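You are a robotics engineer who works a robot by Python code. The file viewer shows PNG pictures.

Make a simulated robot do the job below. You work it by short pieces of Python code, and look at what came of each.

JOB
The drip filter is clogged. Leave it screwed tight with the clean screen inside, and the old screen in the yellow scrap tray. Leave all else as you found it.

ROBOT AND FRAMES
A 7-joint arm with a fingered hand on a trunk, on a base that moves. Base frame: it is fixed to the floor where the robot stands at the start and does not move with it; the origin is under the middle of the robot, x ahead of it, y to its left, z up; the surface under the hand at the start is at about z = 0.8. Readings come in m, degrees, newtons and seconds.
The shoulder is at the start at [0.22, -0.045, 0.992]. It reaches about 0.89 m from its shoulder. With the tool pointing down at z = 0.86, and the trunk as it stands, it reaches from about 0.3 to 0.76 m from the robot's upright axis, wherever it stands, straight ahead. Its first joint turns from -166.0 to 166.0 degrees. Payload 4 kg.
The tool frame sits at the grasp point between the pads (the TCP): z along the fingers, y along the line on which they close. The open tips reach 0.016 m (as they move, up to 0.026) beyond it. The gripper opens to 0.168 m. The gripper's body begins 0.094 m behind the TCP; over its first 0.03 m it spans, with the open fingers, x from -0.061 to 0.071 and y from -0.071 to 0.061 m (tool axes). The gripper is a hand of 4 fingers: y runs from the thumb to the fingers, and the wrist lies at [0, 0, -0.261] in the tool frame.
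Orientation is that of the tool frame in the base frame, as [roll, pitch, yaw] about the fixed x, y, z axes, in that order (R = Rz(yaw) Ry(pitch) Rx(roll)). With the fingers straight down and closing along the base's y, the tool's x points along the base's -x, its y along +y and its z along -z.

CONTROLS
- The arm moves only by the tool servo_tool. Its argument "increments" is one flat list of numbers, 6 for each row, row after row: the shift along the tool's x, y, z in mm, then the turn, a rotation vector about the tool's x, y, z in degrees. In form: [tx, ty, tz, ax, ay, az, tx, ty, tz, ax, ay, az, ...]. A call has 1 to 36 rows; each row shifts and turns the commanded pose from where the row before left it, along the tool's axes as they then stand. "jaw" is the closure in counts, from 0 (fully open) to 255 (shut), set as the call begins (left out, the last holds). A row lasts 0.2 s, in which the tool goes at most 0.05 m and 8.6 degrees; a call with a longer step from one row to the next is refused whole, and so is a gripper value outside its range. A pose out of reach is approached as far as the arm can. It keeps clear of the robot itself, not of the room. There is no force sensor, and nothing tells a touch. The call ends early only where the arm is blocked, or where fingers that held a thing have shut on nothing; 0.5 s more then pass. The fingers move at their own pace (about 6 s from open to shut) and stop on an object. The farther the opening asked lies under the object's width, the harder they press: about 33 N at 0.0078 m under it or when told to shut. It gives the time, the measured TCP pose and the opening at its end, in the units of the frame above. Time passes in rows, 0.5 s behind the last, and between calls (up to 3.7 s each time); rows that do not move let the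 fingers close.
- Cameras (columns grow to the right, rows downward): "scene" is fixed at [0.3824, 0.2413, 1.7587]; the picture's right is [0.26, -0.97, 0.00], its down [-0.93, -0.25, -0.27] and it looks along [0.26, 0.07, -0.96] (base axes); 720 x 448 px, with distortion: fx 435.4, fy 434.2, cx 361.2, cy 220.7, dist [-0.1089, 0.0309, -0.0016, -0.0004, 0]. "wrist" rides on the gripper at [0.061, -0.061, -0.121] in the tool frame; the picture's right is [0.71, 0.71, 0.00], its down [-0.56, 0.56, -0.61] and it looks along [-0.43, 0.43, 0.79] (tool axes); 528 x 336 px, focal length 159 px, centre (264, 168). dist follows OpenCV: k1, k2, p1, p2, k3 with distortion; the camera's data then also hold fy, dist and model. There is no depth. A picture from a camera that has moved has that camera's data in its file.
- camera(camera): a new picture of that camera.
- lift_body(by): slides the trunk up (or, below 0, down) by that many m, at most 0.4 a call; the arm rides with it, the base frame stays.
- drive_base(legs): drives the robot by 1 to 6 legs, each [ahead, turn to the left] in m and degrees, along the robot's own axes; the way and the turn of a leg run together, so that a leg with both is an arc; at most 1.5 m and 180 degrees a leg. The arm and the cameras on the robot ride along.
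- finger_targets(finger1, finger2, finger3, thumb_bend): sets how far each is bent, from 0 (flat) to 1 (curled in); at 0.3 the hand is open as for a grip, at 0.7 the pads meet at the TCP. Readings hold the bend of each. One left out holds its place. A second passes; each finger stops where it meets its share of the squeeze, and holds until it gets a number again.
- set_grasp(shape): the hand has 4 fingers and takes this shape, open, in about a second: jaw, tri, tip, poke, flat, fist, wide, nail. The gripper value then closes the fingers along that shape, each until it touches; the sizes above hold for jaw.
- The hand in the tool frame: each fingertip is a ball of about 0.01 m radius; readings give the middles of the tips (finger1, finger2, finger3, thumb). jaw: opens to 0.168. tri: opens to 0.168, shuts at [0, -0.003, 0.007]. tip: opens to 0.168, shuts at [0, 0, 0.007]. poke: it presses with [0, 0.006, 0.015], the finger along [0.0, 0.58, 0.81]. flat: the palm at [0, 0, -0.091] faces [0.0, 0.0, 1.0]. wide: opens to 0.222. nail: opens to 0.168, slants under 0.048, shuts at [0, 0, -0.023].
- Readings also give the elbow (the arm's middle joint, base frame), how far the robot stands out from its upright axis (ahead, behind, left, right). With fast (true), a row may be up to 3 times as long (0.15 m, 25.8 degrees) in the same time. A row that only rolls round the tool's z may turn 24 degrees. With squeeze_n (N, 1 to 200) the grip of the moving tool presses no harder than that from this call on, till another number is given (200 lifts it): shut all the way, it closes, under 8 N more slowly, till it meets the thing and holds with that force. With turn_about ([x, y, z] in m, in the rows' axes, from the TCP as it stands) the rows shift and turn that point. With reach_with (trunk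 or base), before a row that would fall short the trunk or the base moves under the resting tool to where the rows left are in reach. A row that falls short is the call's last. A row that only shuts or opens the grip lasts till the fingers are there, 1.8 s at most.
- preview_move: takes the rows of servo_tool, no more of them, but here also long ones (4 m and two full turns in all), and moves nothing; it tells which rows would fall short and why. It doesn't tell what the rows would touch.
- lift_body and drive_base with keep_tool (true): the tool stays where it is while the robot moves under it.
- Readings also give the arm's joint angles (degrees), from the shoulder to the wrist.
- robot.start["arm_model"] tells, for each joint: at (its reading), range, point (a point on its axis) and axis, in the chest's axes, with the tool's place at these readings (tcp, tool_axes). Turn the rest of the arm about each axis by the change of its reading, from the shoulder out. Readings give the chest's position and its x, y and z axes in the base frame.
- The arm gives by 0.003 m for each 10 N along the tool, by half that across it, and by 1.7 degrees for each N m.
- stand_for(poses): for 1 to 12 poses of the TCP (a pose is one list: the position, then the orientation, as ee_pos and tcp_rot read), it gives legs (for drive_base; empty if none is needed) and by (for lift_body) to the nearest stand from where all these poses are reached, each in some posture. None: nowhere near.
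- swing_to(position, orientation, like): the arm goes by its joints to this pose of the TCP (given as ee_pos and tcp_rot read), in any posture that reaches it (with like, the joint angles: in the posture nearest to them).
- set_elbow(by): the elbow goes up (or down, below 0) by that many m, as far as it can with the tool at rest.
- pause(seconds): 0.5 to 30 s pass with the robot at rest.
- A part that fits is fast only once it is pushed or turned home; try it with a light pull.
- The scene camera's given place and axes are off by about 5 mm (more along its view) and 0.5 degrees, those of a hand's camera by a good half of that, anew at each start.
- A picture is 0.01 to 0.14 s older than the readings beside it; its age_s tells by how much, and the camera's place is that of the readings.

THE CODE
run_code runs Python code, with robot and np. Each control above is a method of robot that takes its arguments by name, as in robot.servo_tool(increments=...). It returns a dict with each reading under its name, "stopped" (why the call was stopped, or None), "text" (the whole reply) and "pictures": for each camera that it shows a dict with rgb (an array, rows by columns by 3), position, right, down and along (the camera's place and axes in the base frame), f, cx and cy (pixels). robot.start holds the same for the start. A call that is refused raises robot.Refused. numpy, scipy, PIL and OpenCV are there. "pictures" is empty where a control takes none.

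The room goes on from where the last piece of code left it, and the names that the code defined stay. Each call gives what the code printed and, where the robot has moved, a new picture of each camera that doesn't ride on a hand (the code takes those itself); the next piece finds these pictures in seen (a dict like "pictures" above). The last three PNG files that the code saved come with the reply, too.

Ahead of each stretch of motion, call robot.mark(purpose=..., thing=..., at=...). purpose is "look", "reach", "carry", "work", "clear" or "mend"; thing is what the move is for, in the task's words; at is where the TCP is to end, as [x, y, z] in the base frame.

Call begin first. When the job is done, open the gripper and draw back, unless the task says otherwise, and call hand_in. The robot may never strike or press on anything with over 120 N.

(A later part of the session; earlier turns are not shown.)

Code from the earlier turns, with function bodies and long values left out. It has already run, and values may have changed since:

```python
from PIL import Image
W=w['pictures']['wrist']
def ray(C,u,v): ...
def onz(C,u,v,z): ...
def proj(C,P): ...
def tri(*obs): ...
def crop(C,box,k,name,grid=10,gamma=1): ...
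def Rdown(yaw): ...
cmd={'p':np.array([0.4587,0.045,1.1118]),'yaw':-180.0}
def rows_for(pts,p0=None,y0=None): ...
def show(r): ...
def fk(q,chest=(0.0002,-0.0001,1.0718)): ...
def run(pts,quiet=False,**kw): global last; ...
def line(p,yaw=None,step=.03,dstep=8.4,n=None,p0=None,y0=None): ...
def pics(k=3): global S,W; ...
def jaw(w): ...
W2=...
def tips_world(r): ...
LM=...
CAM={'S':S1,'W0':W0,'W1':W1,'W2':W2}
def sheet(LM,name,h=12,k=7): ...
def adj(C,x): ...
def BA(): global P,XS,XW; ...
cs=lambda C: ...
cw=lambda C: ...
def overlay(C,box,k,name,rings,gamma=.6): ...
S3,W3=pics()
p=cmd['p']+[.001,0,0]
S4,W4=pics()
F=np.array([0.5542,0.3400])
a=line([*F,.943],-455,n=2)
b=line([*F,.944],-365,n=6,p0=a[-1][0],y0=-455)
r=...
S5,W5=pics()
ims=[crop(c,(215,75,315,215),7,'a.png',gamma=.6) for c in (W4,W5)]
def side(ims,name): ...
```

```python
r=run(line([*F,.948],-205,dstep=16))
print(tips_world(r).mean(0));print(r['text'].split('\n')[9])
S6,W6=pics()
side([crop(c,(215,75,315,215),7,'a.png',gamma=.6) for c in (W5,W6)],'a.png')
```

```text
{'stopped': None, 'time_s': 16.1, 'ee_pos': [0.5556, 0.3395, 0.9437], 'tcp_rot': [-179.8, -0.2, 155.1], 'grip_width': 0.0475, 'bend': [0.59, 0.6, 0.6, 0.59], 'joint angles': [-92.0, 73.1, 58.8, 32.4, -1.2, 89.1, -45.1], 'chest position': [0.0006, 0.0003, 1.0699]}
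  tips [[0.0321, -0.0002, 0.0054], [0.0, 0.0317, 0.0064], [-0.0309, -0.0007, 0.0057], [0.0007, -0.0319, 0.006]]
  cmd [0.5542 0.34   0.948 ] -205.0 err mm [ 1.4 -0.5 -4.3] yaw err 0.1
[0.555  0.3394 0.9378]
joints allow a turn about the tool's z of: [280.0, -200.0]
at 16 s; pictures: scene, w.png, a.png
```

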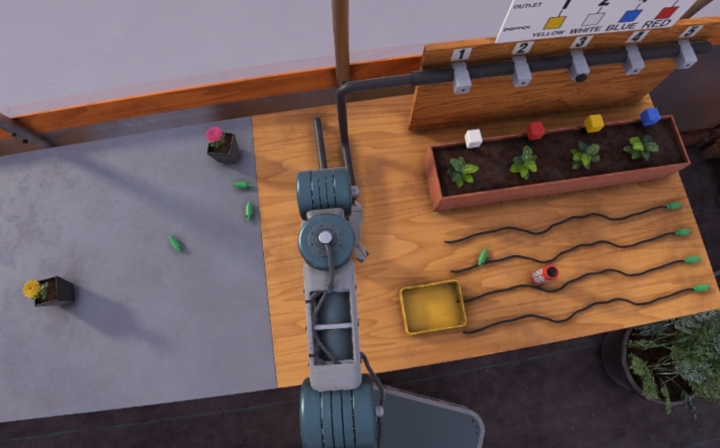

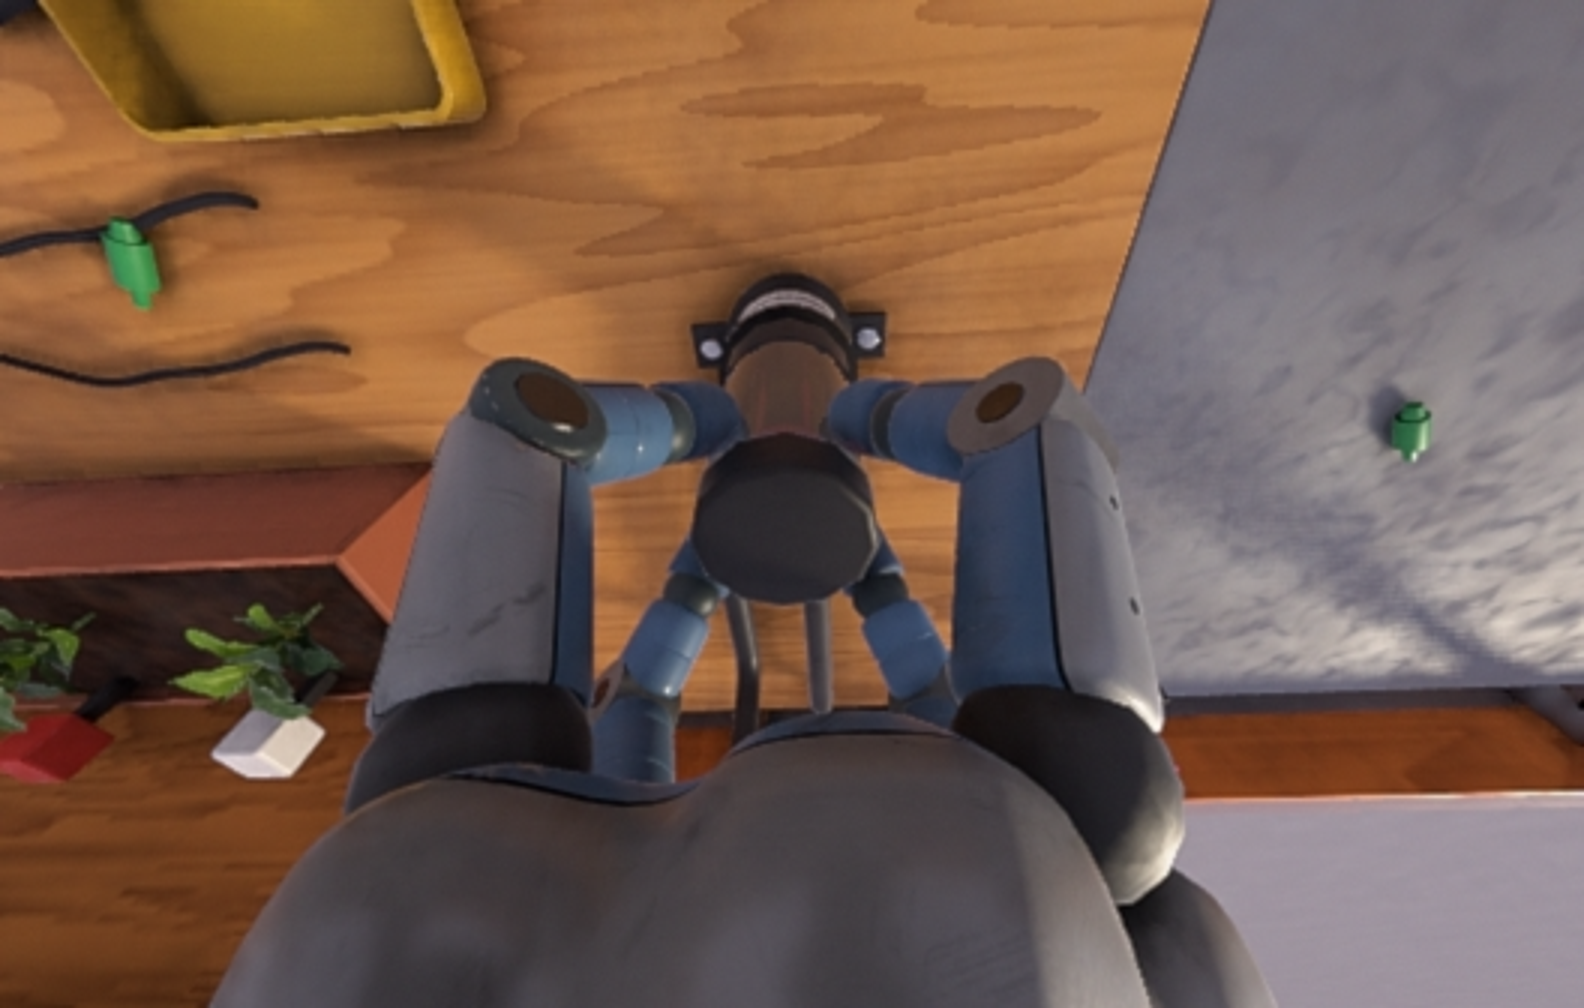

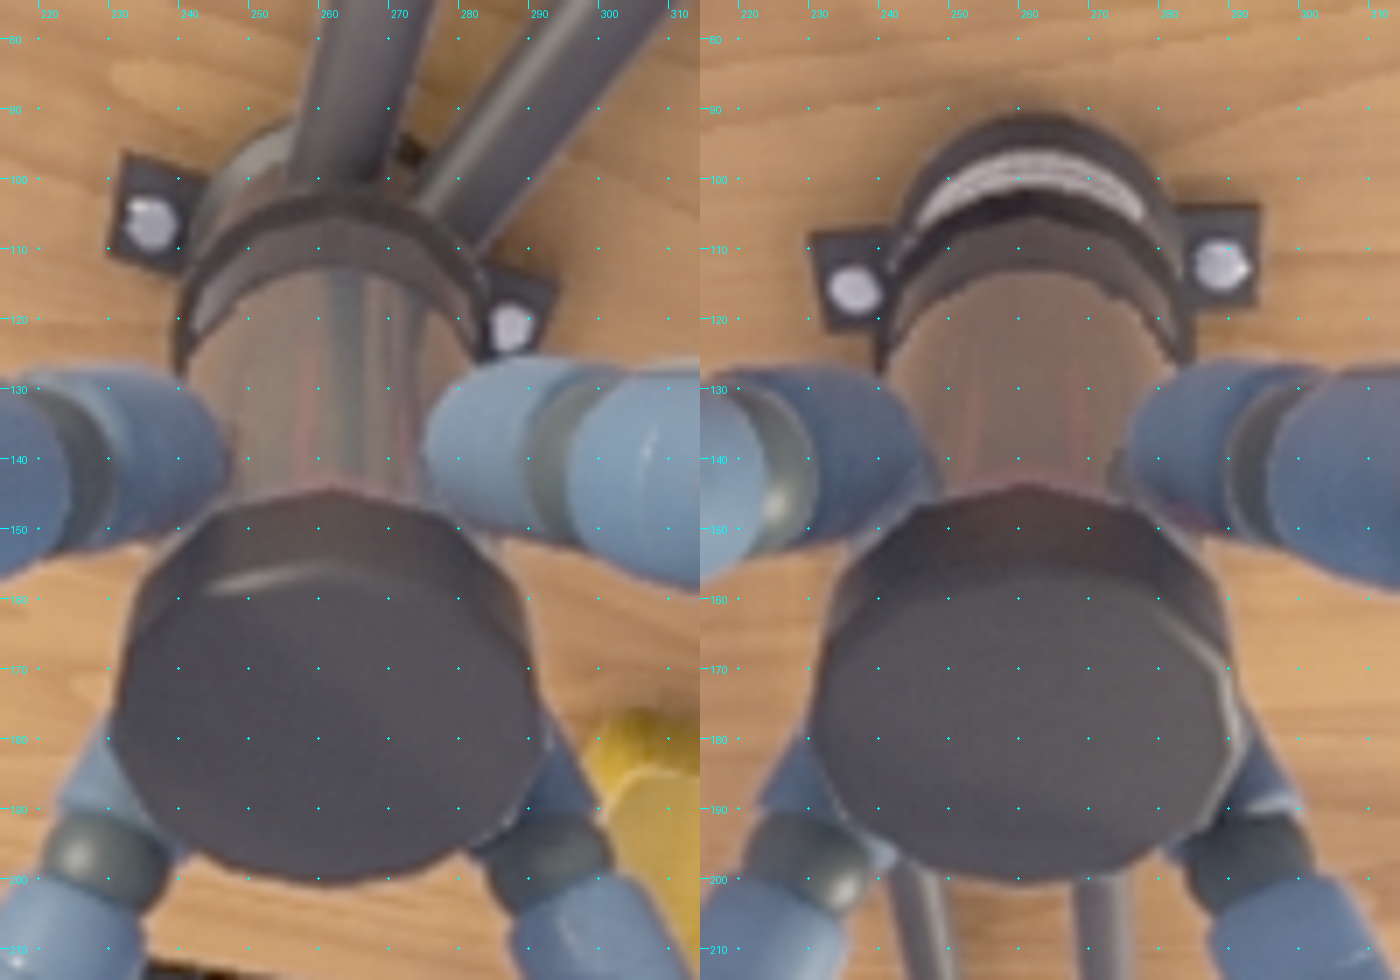

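```python
r=run(line([*F,.9495],-100,dstep=16))
if r['ee_pos'][2]-cmd['p'][2]<-.0028:
    r=run(line([*F,.9508],-10,dstep=16))
print(tips_world(r).mean(0));print(r['text'].split('\n')[9])
S7,W7=pics()
side([crop(c,(215,75,315,215),7,'a.png',gamma=.6) for c in (W5,W7)],'a.png')
```

```text
{'stopped': None, 'time_s': 18.0, 'ee_pos': [0.555, 0.3396, 0.9443], 'tcp_rot': [179.7, -0.2, -99.8], 'grip_width': 0.0474, 'bend': [0.59, 0.6, 0.6, 0.59], 'joint angles': [-82.1, 68.6, 59.5, 30.8, -53.7, 90.1, -103.0], 'chest position': [0.0008, 0.0004, 1.07]}
  tips [[0.0321, -0.0002, 0.0054], [0.0, 0.0317, 0.0064], [-0.0309, -0.0007, 0.0057], [-0.0005, -0.0306, 0.0053]]
  cmd [0.5542 0.34   0.9495] -100.0 err mm [ 0.8 -0.4 -5.2] yaw err 0.2
{'stopped': None, 'time_s': 19.7, 'ee_pos': [0.5536, 0.3382, 0.9464], 'tcp_rot': [179.7, -0.1, -9.7], 'grip_width': 0.0474, 'bend': [0.59, 0.59, 0.6, 0.59], 'joint angles': [-71.1, 57.5, 60.1, 29.8, -79.9, 90.3, -166.8], 'chest position': [0.0015, 0.0014, 1.0712]}
  tips [[0.0321, -0.0002, 0.0054], [0.0, 0.0317, 0.0064], [-0.0309, -0.0007, 0.0057], [-0.0005, -0.0306, 0.0053]]
  cmd [0.5542 0.34   0.9508] -10.0 err mm [-0.6 -1.8 -4.4] yaw err 0.3
[0.5538 0.3381 0.9407]
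joints allow a turn about the tool's z of: [360.0, -10.0]
at 20 s; pictures: scene, w.png, a.png
```

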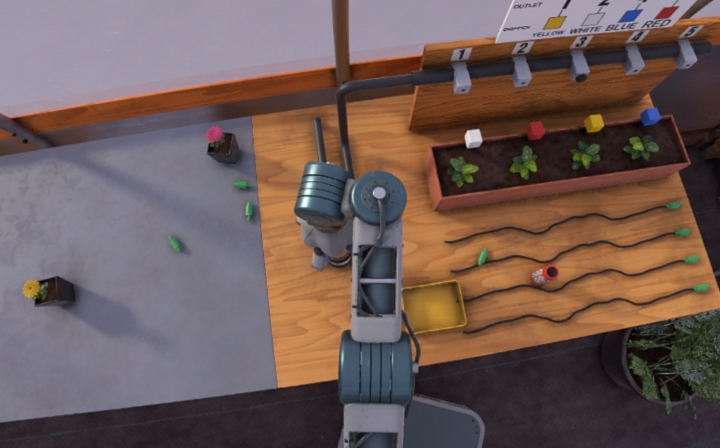

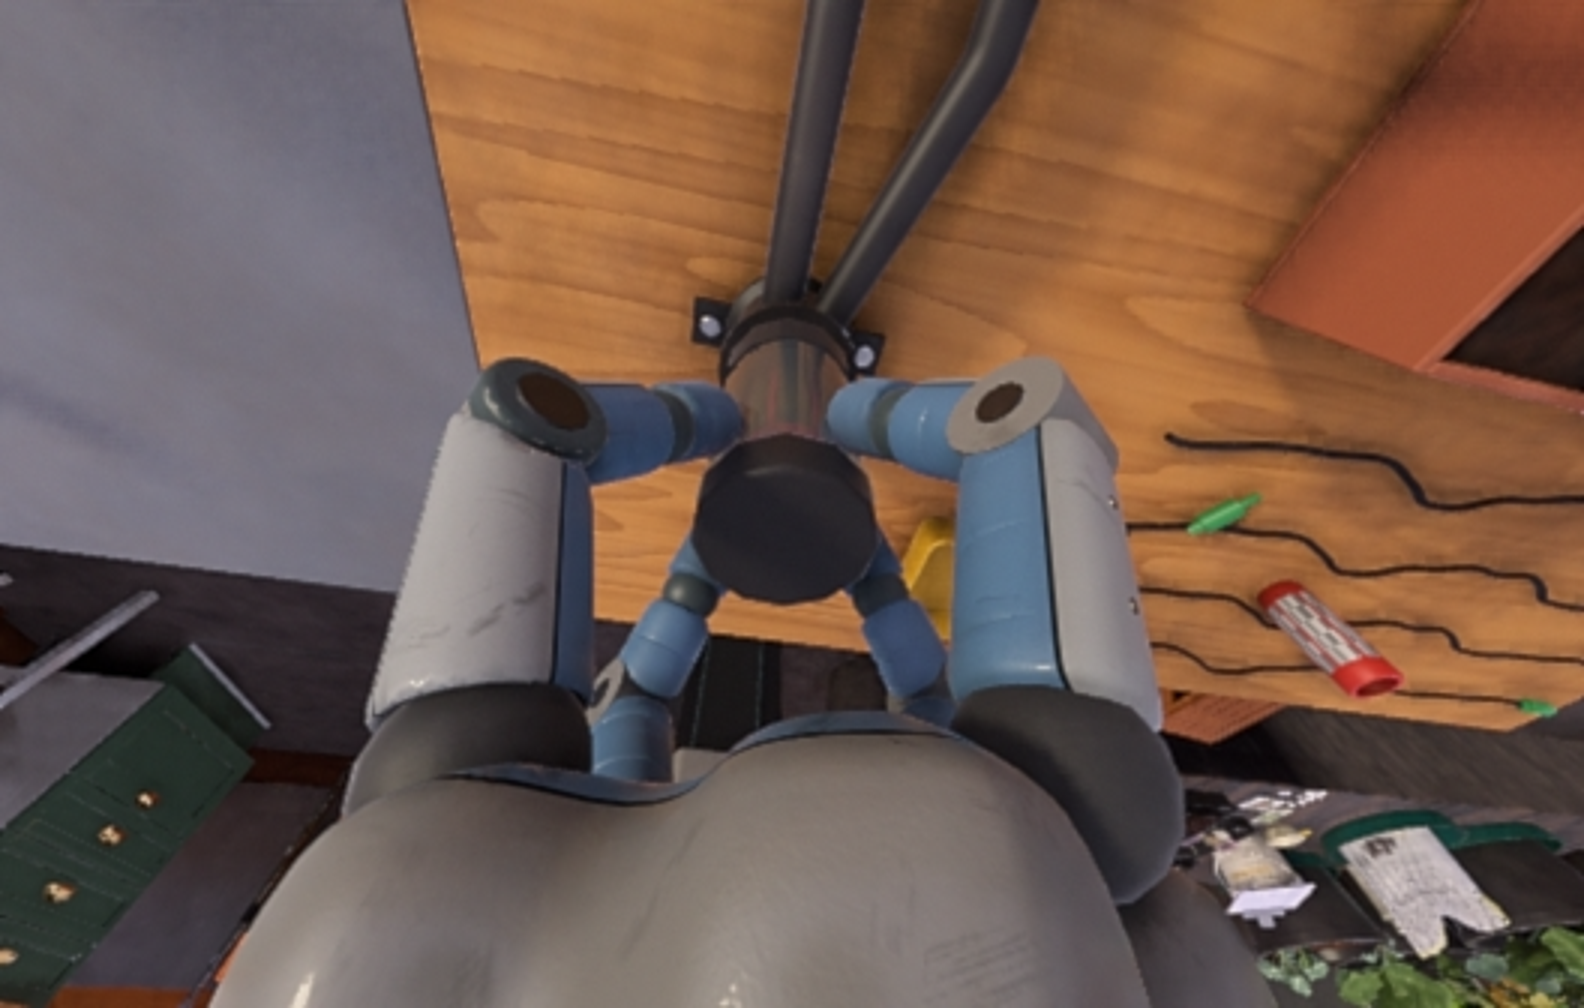

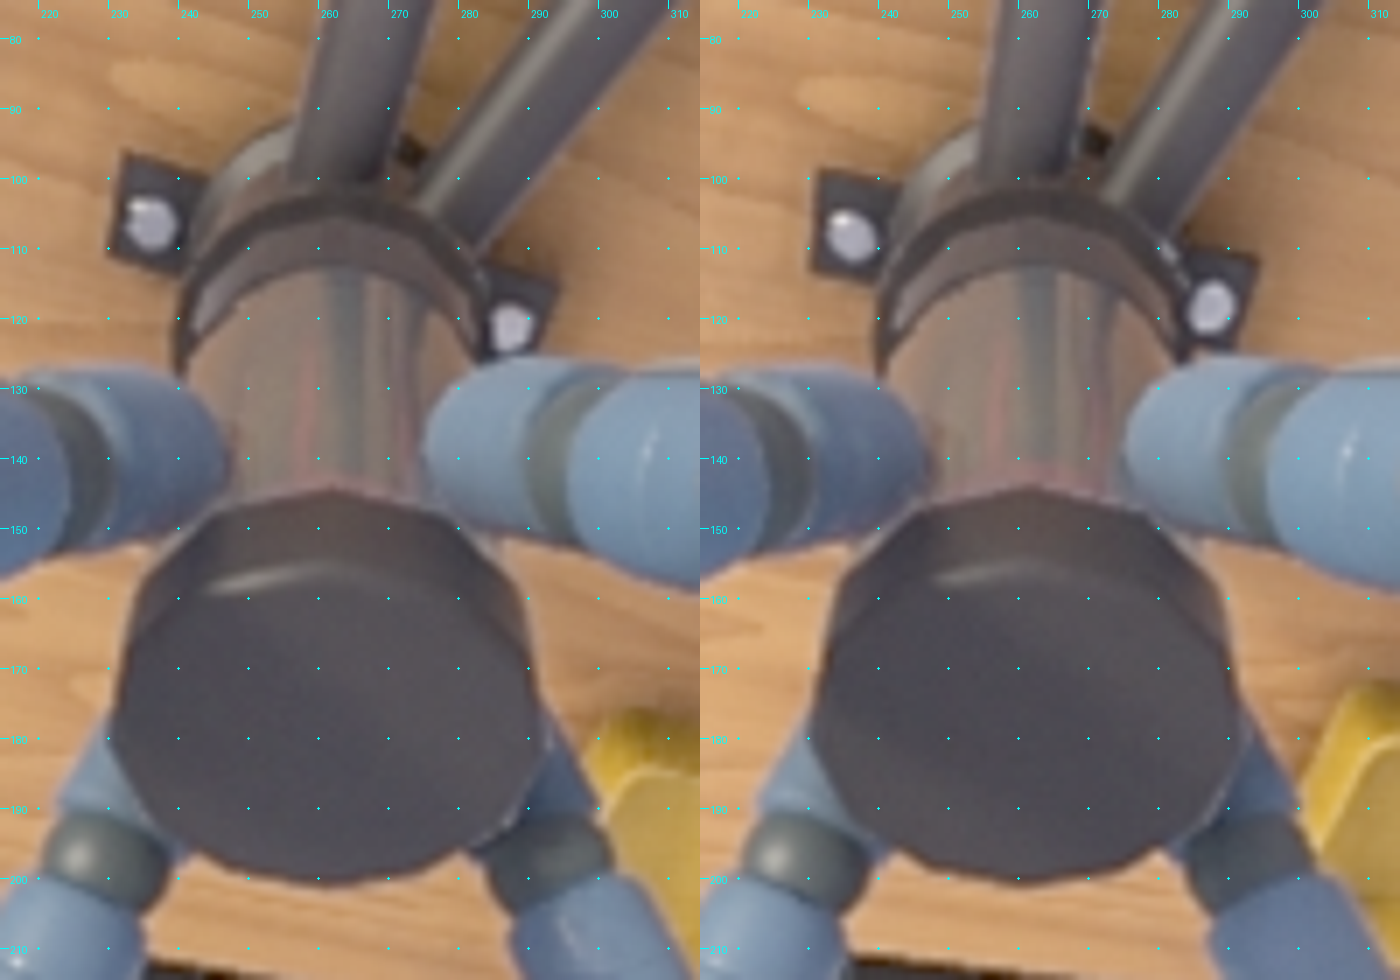

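```python
robot.mark(purpose='work',thing='drip filter bowl (wind back and unscrew further)',at=[*F,0.952])
p=np.array([*F,.9482])
r=run([(p,-10)]*3+line(p,-460,dstep=23.8,p0=p),jaw=jaw(.070))
r=run([(p,-460)],jaw=255)
print(tips_world(r).mean(0))
S8,W8=pics()
side([crop(c,(215,75,315,215),7,'a.png',gamma=.6) for c in (W4,W8)],'a.png')
```

```text
{'stopped': None, 'time_s': 24.5, 'ee_pos': [0.5527, 0.3399, 0.9488], 'tcp_rot': [-179.8, 0.4, -100.4], 'grip_width': 0.0706, 'bend': [0.53, 0.54, 0.53, 0.53], 'joint angles': [-79.5, 51.0, 59.3, 30.4, 61.4, 90.1, 157.5], 'chest position': [-0.001, 0.0002, 1.0692]}
  tips [[0.0439, -0.0004, 0.0068], [0.0, 0.0437, 0.0077], [-0.0449, 0.0002, 0.0056], [0.0003, -0.0446, 0.0056]]
  cmd [0.5542 0.34   0.9482] -460.0 err mm [-1.5 -0.1  0.6] yaw err -0.4
{'stopped': None, 'time_s': 26.3, 'ee_pos': [0.5545, 0.3386, 0.9488], 'tcp_rot': [179.8, 0.1, -100.1], 'grip_width': 0.0479, 'bend': [0.6, 0.59, 0.6, 0.59], 'joint angles': [-79.1, 50.8, 59.2, 30.7, 61.0, 90.3, 157.5], 'chest position': [0.0006, 0.0002, 1.0697]}
  tips [[0.0323, -0.0004, 0.0056], [0.0006, 0.0319, 0.0059], [-0.0312, -0.0001, 0.0061], [0.0001, -0.0314, 0.0051]]
  cmd [0.5542 0.34   0.9482] -460 err mm [ 0.3 -1.4  0.6] yaw err -0.1
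[0.5544 0.3382 0.9431]
at 26 s; pictures: scene, w.png, a.png
```

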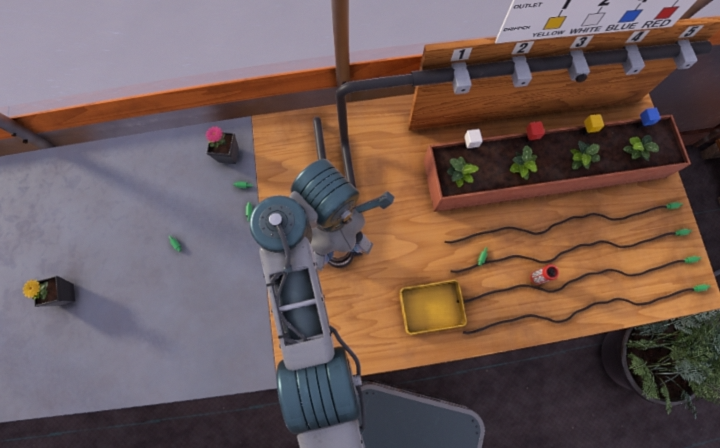

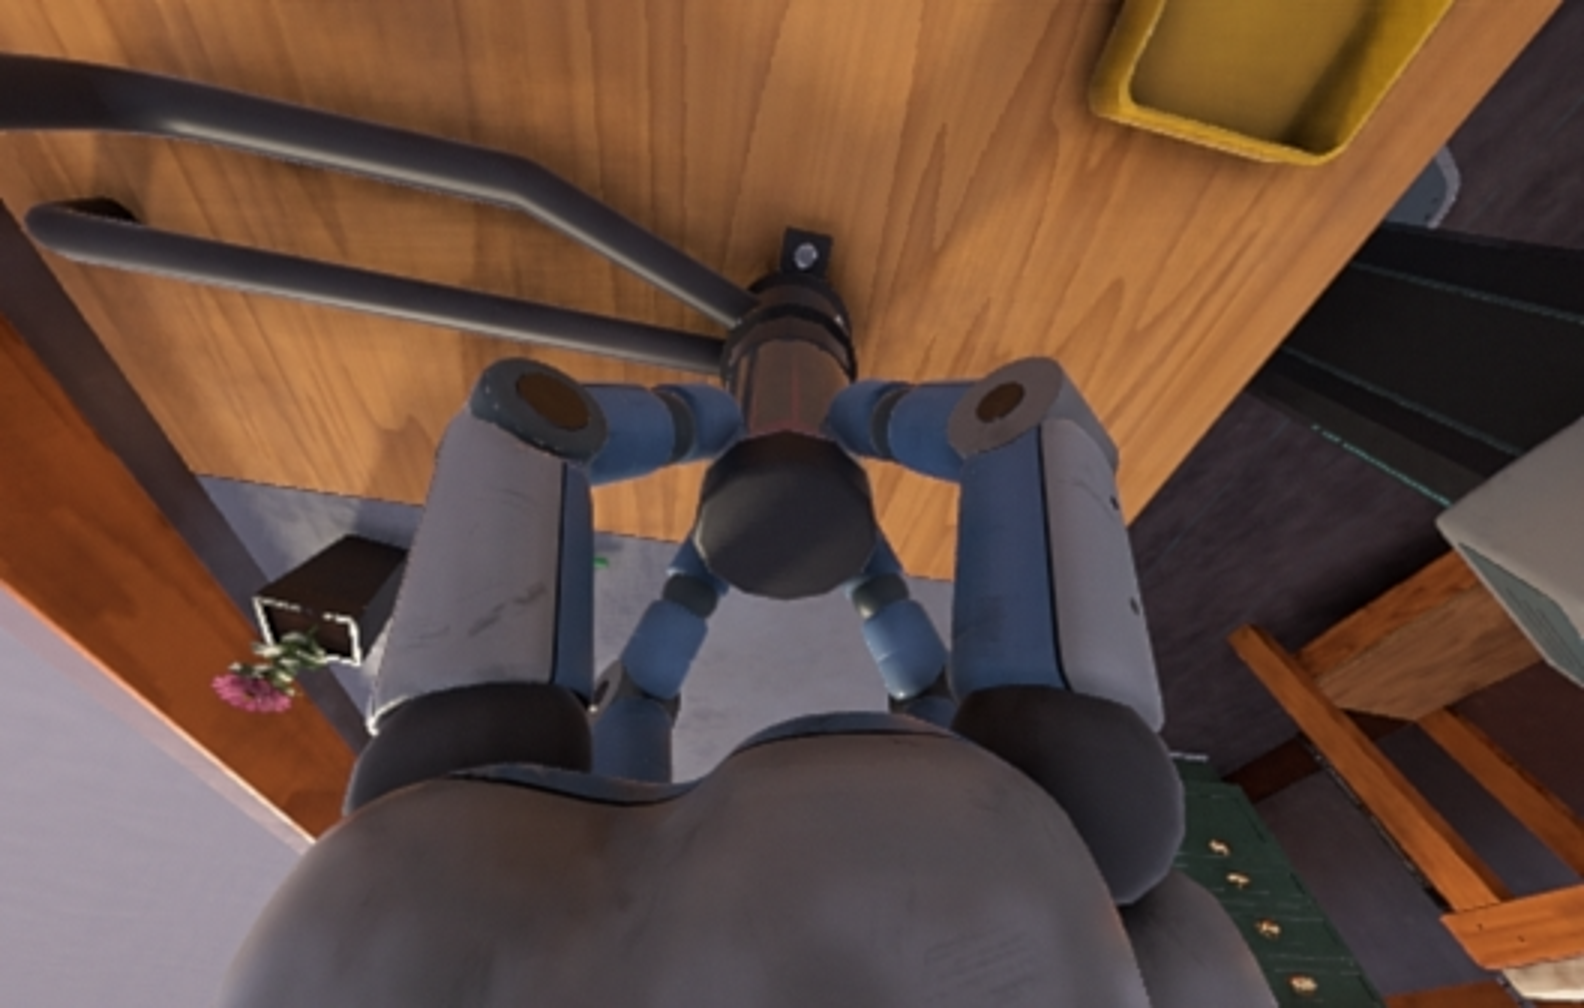

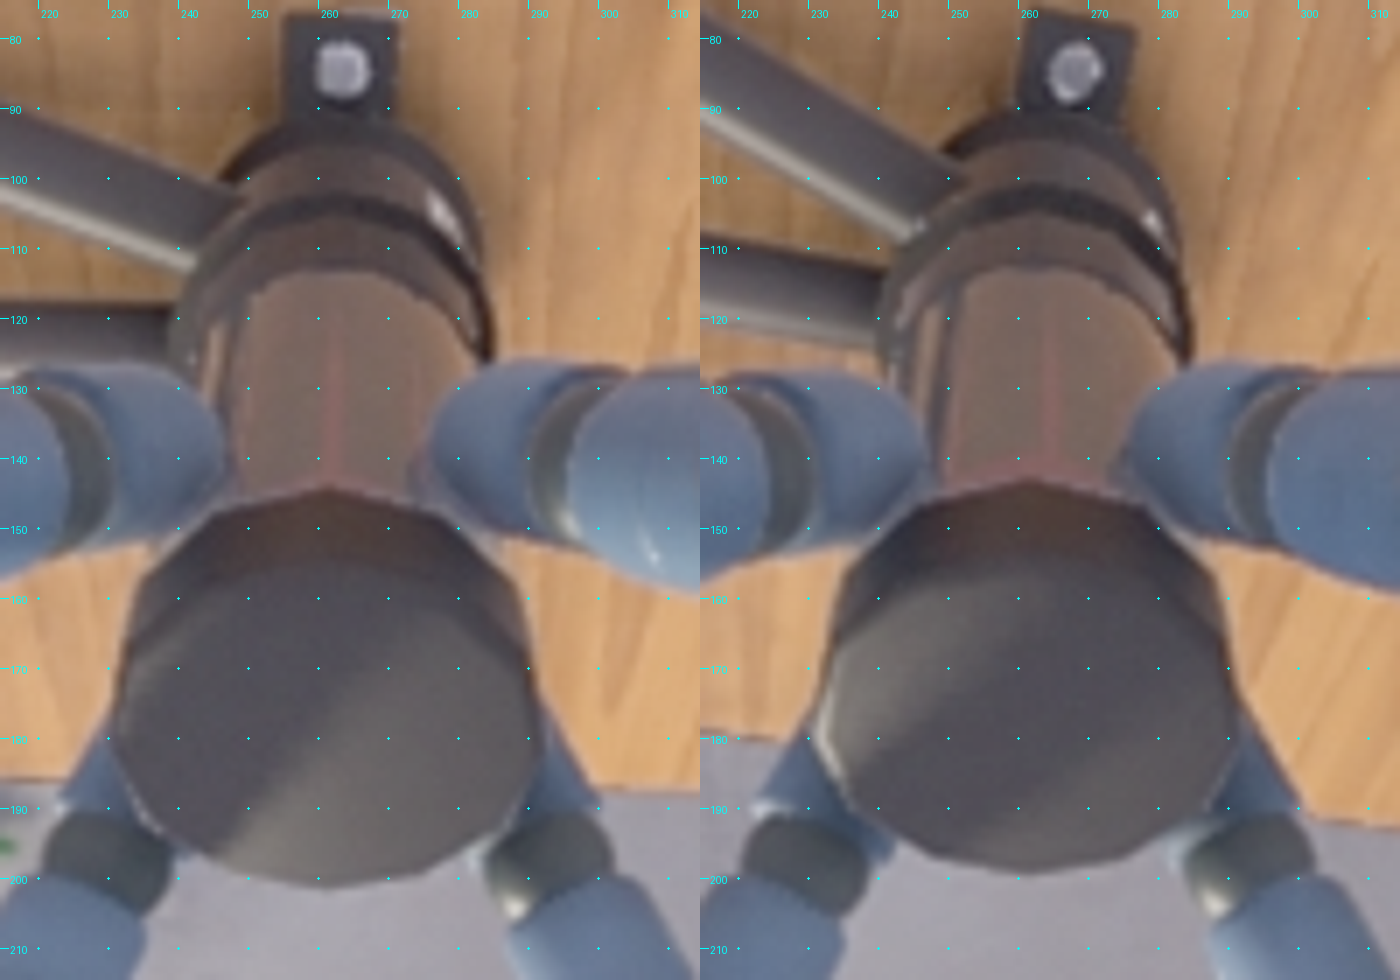

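```python
F=np.array([0.5543,0.3395])
for y in (-360,-270,-180,-90,-10):
    z=.9482+.004+.004*(y+460)/360
    r=run(line([*F,z],y,dstep=18))
    print('expected on thread',round(.9485+.004*(y+460)/360,4))
    if r['stopped'] or r['ee_pos'][2]-z>-.0018: break
S9,W9=pics()
side([crop(c,(215,75,315,215),7,'a.png',gamma=.6) for c in (W8,W9)],'a.png')
```

```text
{'stopped': None, 'time_s': 28.0, 'ee_pos': [0.5544, 0.3394, 0.95], 'tcp_rot': [179.8, 0.3, 0.4], 'grip_width': 0.0479, 'bend': [0.6, 0.59, 0.6, 0.59], 'joint angles': [-89.8, 67.2, 58.4, 32.0, 23.3, 89.9, 88.9], 'chest position': [0.0004, 0.0006, 1.0688]}
  tips [[0.0323, -0.0004, 0.0056], [0.0006, 0.0319, 0.0059], [-0.0312, 0.0001, 0.0053], [0.0001, -0.0314, 0.0051]]
  cmd [0.5543 0.3395 0.9533] -360.0 err mm [ 0.1    -0.1    -3.3111] yaw err 0.4
expected on thread 0.9496
{'stopped': None, 'time_s': 29.7, 'ee_pos': [0.5533, 0.3402, 0.9496], 'tcp_rot': [-180.0, 0.2, 90.5], 'grip_width': 0.0479, 'bend': [0.6, 0.59, 0.6, 0.59], 'joint angles': [-92.6, 74.8, 60.0, 29.2, -9.3, 90.8, 26.7], 'chest position': [-0.0004, 0.0009, 1.0703]}
  tips [[0.0323, -0.0004, 0.0056], [0.0006, 0.0319, 0.0059], [-0.0312, 0.0001, 0.0053], [-0.0005, -0.0314, 0.0065]]
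  cmd [0.5543 0.3395 0.9543] -270.0 err mm [-1.      0.7    -4.7111] yaw err 0.5
expected on thread 0.9506
{'stopped': None, 'time_s': 31.1, 'ee_pos': [0.554, 0.3388, 0.9511], 'tcp_rot': [179.9, -0.1, -179.9], 'grip_width': 0.0479, 'bend': [0.6, 0.59, 0.6, 0.59], 'joint angles': [-83.0, 69.6, 58.5, 31.7, -51.8, 89.7, -24.9], 'chest position': [0.0001, 0.001, 1.0703]}
  tips [[0.0323, -0.0004, 0.0056], [0.0006, 0.0319, 0.0059], [-0.0304, -0.0005, 0.0068], [0.0001, -0.0308, 0.0048]]
  cmd [0.5543 0.3395 0.9553] -180.0 err mm [-0.3    -0.7    -4.2111] yaw err 0.1
expected on thread 0.9516
{'stopped': None, 'time_s': 32.4, 'ee_pos': [0.5535, 0.3384, 0.9519], 'tcp_rot': [179.8, -0.1, -89.5], 'grip_width': 0.0478, 'bend': [0.6, 0.59, 0.6, 0.59], 'joint angles': [-73.7, 60.3, 58.3, 31.9, -71.2, 89.9, -95.8], 'chest position': [-0.0001, 0.001, 1.0703]}
  tips [[0.0323, -0.0004, 0.0056], [0.0006, 0.0319, 0.0059], [-0.0304, -0.0005, 0.0068], [0.0001, -0.0308, 0.0048]]
  cmd [0.5543 0.3395 0.9563] -90.0 err mm [-0.8    -1.1    -4.4111] yaw err 0.5
expected on thread 0.9526
{'stopped': None, 'time_s': 33.9, 'ee_pos': [0.5537, 0.3399, 0.9533], 'tcp_rot': [179.7, 0.1, -9.6], 'grip_width': 0.0478, 'bend': [0.6, 0.59, 0.6, 0.59], 'joint angles': [-70.1, 56.1, 58.5, 31.6, -78.1, 90.3, -168.4], 'chest position': [0.0023, 0.0017, 1.0728]}
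  tips [[0.0311, -0.0004, 0.0054], [0.0006, 0.0319, 0.0059], [-0.0321, -0.0002, 0.0064], [0.0001, -0.0308, 0.0048]]
  cmd [0.5543 0.3395 0.9572] -10.0 err mm [-0.6  0.4 -3.9] yaw err 0.4
expected on thread 0.9535
at 34 s; pictures: scene, w.png, a.png
```

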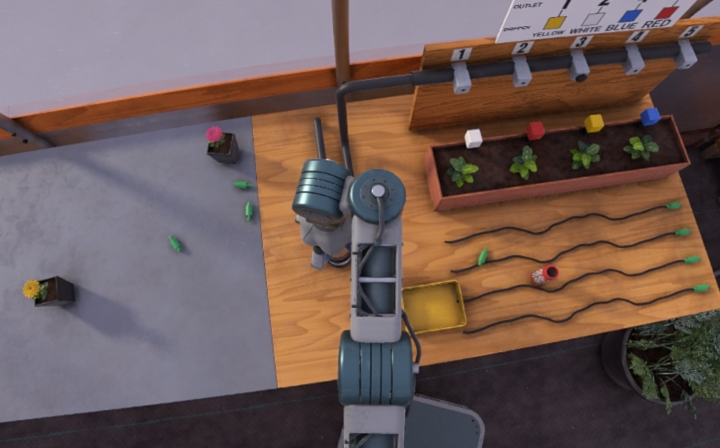

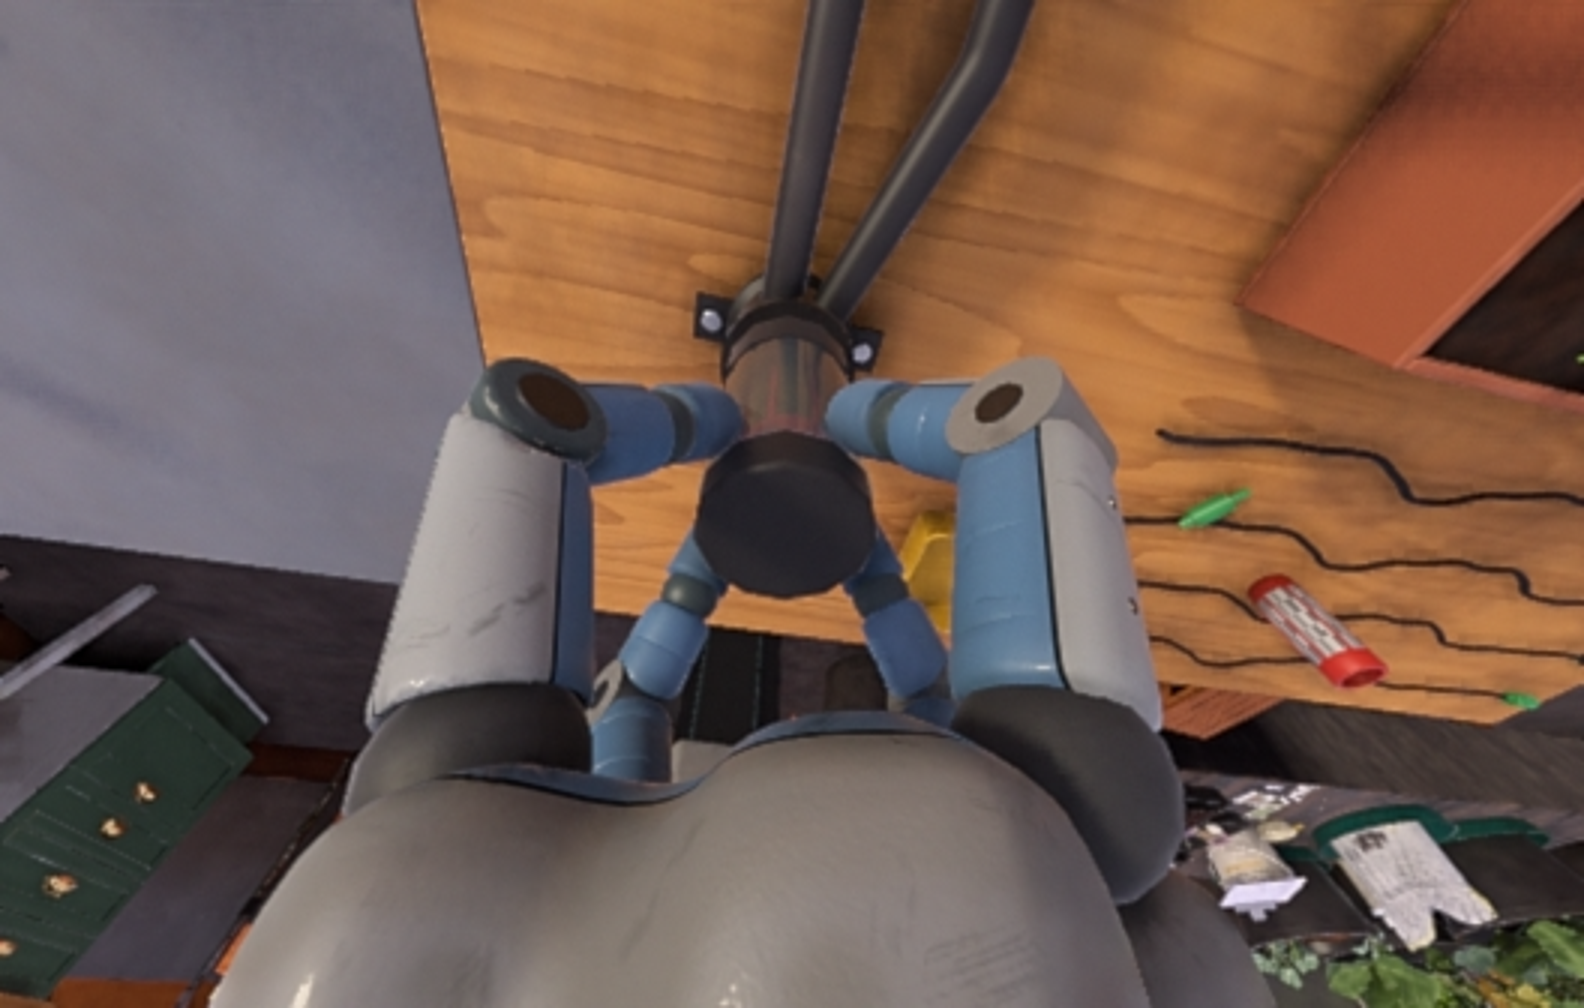

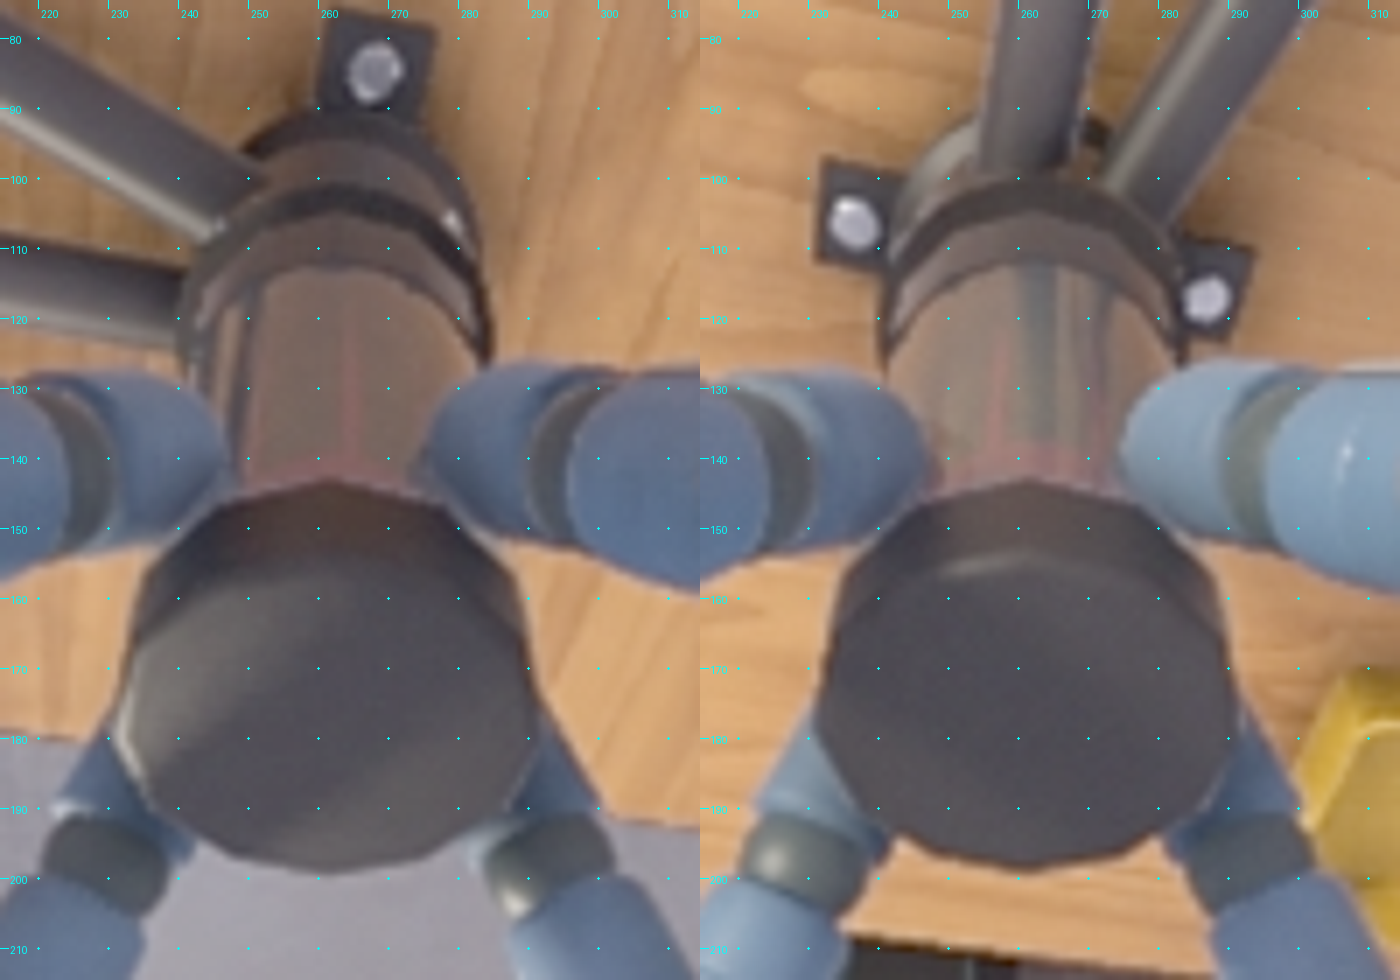

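```python
robot.mark(purpose='work',thing='drip filter bowl (light pull: is it off the thread?)',at=[*F,0.960])
r=run(line([*F,.9602],-10,n=1))
```

```text
{'stopped': None, 'time_s': 34.3, 'ee_pos': [0.5537, 0.3399, 0.9535], 'tcp_rot': [179.6, 0.3, -9.4], 'grip_width': 0.0477, 'bend': [0.6, 0.59, 0.6, 0.59], 'joint angles': [-69.7, 55.6, 58.1, 32.2, -78.0, 90.3, -168.4], 'chest position': [0.0009, 0.0002, 1.0714]}
  tips [[0.0311, -0.0004, 0.0054], [0.0006, 0.0319, 0.0059], [-0.0321, -0.0002, 0.0064], [0.0001, -0.0308, 0.0048]]
  cmd [0.5543 0.3395 0.9602] -10.0 err mm [-0.6  0.4 -6.7] yaw err 0.6
at 34 s; pictures: scene
```

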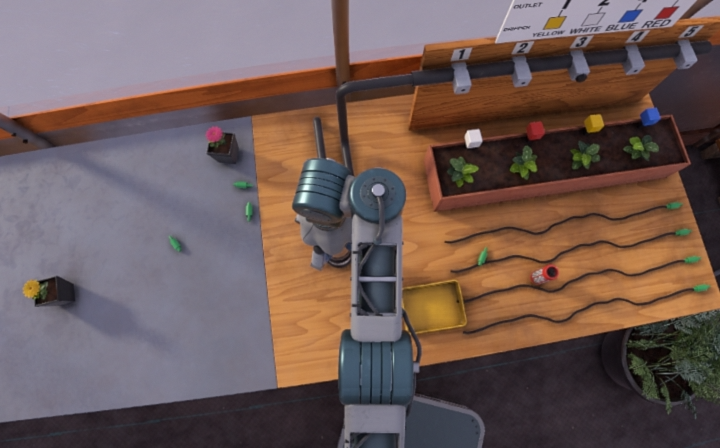

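```python
robot.mark(purpose='work',thing='drip filter bowl (wind back and unscrew further)',at=[*F,0.958])
p=np.array([*F,.952])
r=run([(p,-10)]*3+line(p,-370,dstep=23.8,p0=p),jaw=jaw(.070))
r=run([(p,-370)],jaw=255)
z0=r['ee_pos'][2]
S10,W10=pics()
for y in (-270,-185,-95,-10):
    z=.952+.004+.004*(y+370)/360
    r=run(line([*F,z],y,dstep=18))
    print('expected on thread',round(z0+.004*(y+370)/360,4),'total turn',910+y+370)
    if r['stopped'] or r['ee_pos'][2]-z>-.002: break
S11,W11=pics()
side([crop(c,(215,75,315,215),7,'a.png',gamma=.6) for c in (W10,W11)],'a.png')
```

```text
{'stopped': None, 'time_s': 38.6, 'ee_pos': [0.5552, 0.3398, 0.9532], 'tcp_rot': [180.0, 0.0, -10.1], 'grip_width': 0.0699, 'bend': [0.53, 0.53, 0.53, 0.54], 'joint angles': [-91.1, 70.2, 58.4, 31.8, 11.6, 89.9, 109.4], 'chest position': [0.0002, 0.0003, 1.0732]}
  tips [[0.0442, 0.0004, 0.0071], [-0.0007, 0.0451, 0.0066], [-0.0441, 0.0, 0.0058], [0.0003, -0.0437, 0.0076]]
  cmd [0.5543 0.3395 0.952 ] -370.0 err mm [0.9 0.3 1.2] yaw err -0.1
{'stopped': None, 'time_s': 40.2, 'ee_pos': [0.5543, 0.3412, 0.9521], 'tcp_rot': [179.9, 0.0, -10.1], 'grip_width': 0.0467, 'bend': [0.6, 0.59, 0.6, 0.59], 'joint angles': [-91.0, 70.0, 58.1, 32.4, 11.7, 89.6, 109.4], 'chest position': [0.0004, 0.0004, 1.0732]}
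  tips [[0.0305, 0.0001, 0.0055], [-0.0005, 0.0328, 0.0059], [-0.0322, -0.0005, 0.0057], [0.0003, -0.0308, 0.0064]]
  cmd [0.5543 0.3395 0.952 ] -370 err mm [0.  1.7 0.1] yaw err -0.1
{'stopped': None, 'time_s': 41.9, 'ee_pos': [0.5537, 0.3392, 0.9535], 'tcp_rot': [-179.8, 0.1, 90.5], 'grip_width': 0.0464, 'bend': [0.6, 0.59, 0.6, 0.59], 'joint angles': [-91.0, 73.8, 58.2, 31.7, -14.8, 90.3, 31.6], 'chest position': [-0.0003, 0.0004, 1.0705]}
  tips [[0.0305, 0.0001, 0.0055], [-0.0005, 0.0324, 0.0064], [-0.0322, -0.0005, 0.0057], [0.0003, -0.0308, 0.0064]]
  cmd [0.5543 0.3395 0.9571] -270.0 err mm [-0.6    -0.3    -3.6111] yaw err 0.5
expected on thread 0.9532 total turn 1010
{'stopped': None, 'time_s': 43.5, 'ee_pos': [0.5546, 0.3391, 0.9602], 'tcp_rot': [-180.0, 0.1, 175.1], 'grip_width': 0.0471, 'bend': [0.6, 0.59, 0.6, 0.59], 'joint angles': [-80.4, 66.8, 57.0, 32.9, -54.4, 90.1, -17.0], 'chest position': [-0.0006, 0.0002, 1.0706]}
  tips [[0.0305, 0.0001, 0.0055], [0.0001, 0.0338, 0.0061], [-0.0322, -0.0005, 0.0057], [0.0004, -0.0294, 0.0052]]
  cmd [0.5543 0.3395 0.9581] -185.0 err mm [ 0.3    -0.4     2.1444] yaw err 0.1
expected on thread 0.9542 total turn 1095
at 44 s; pictures: scene, w.png, a.png
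```

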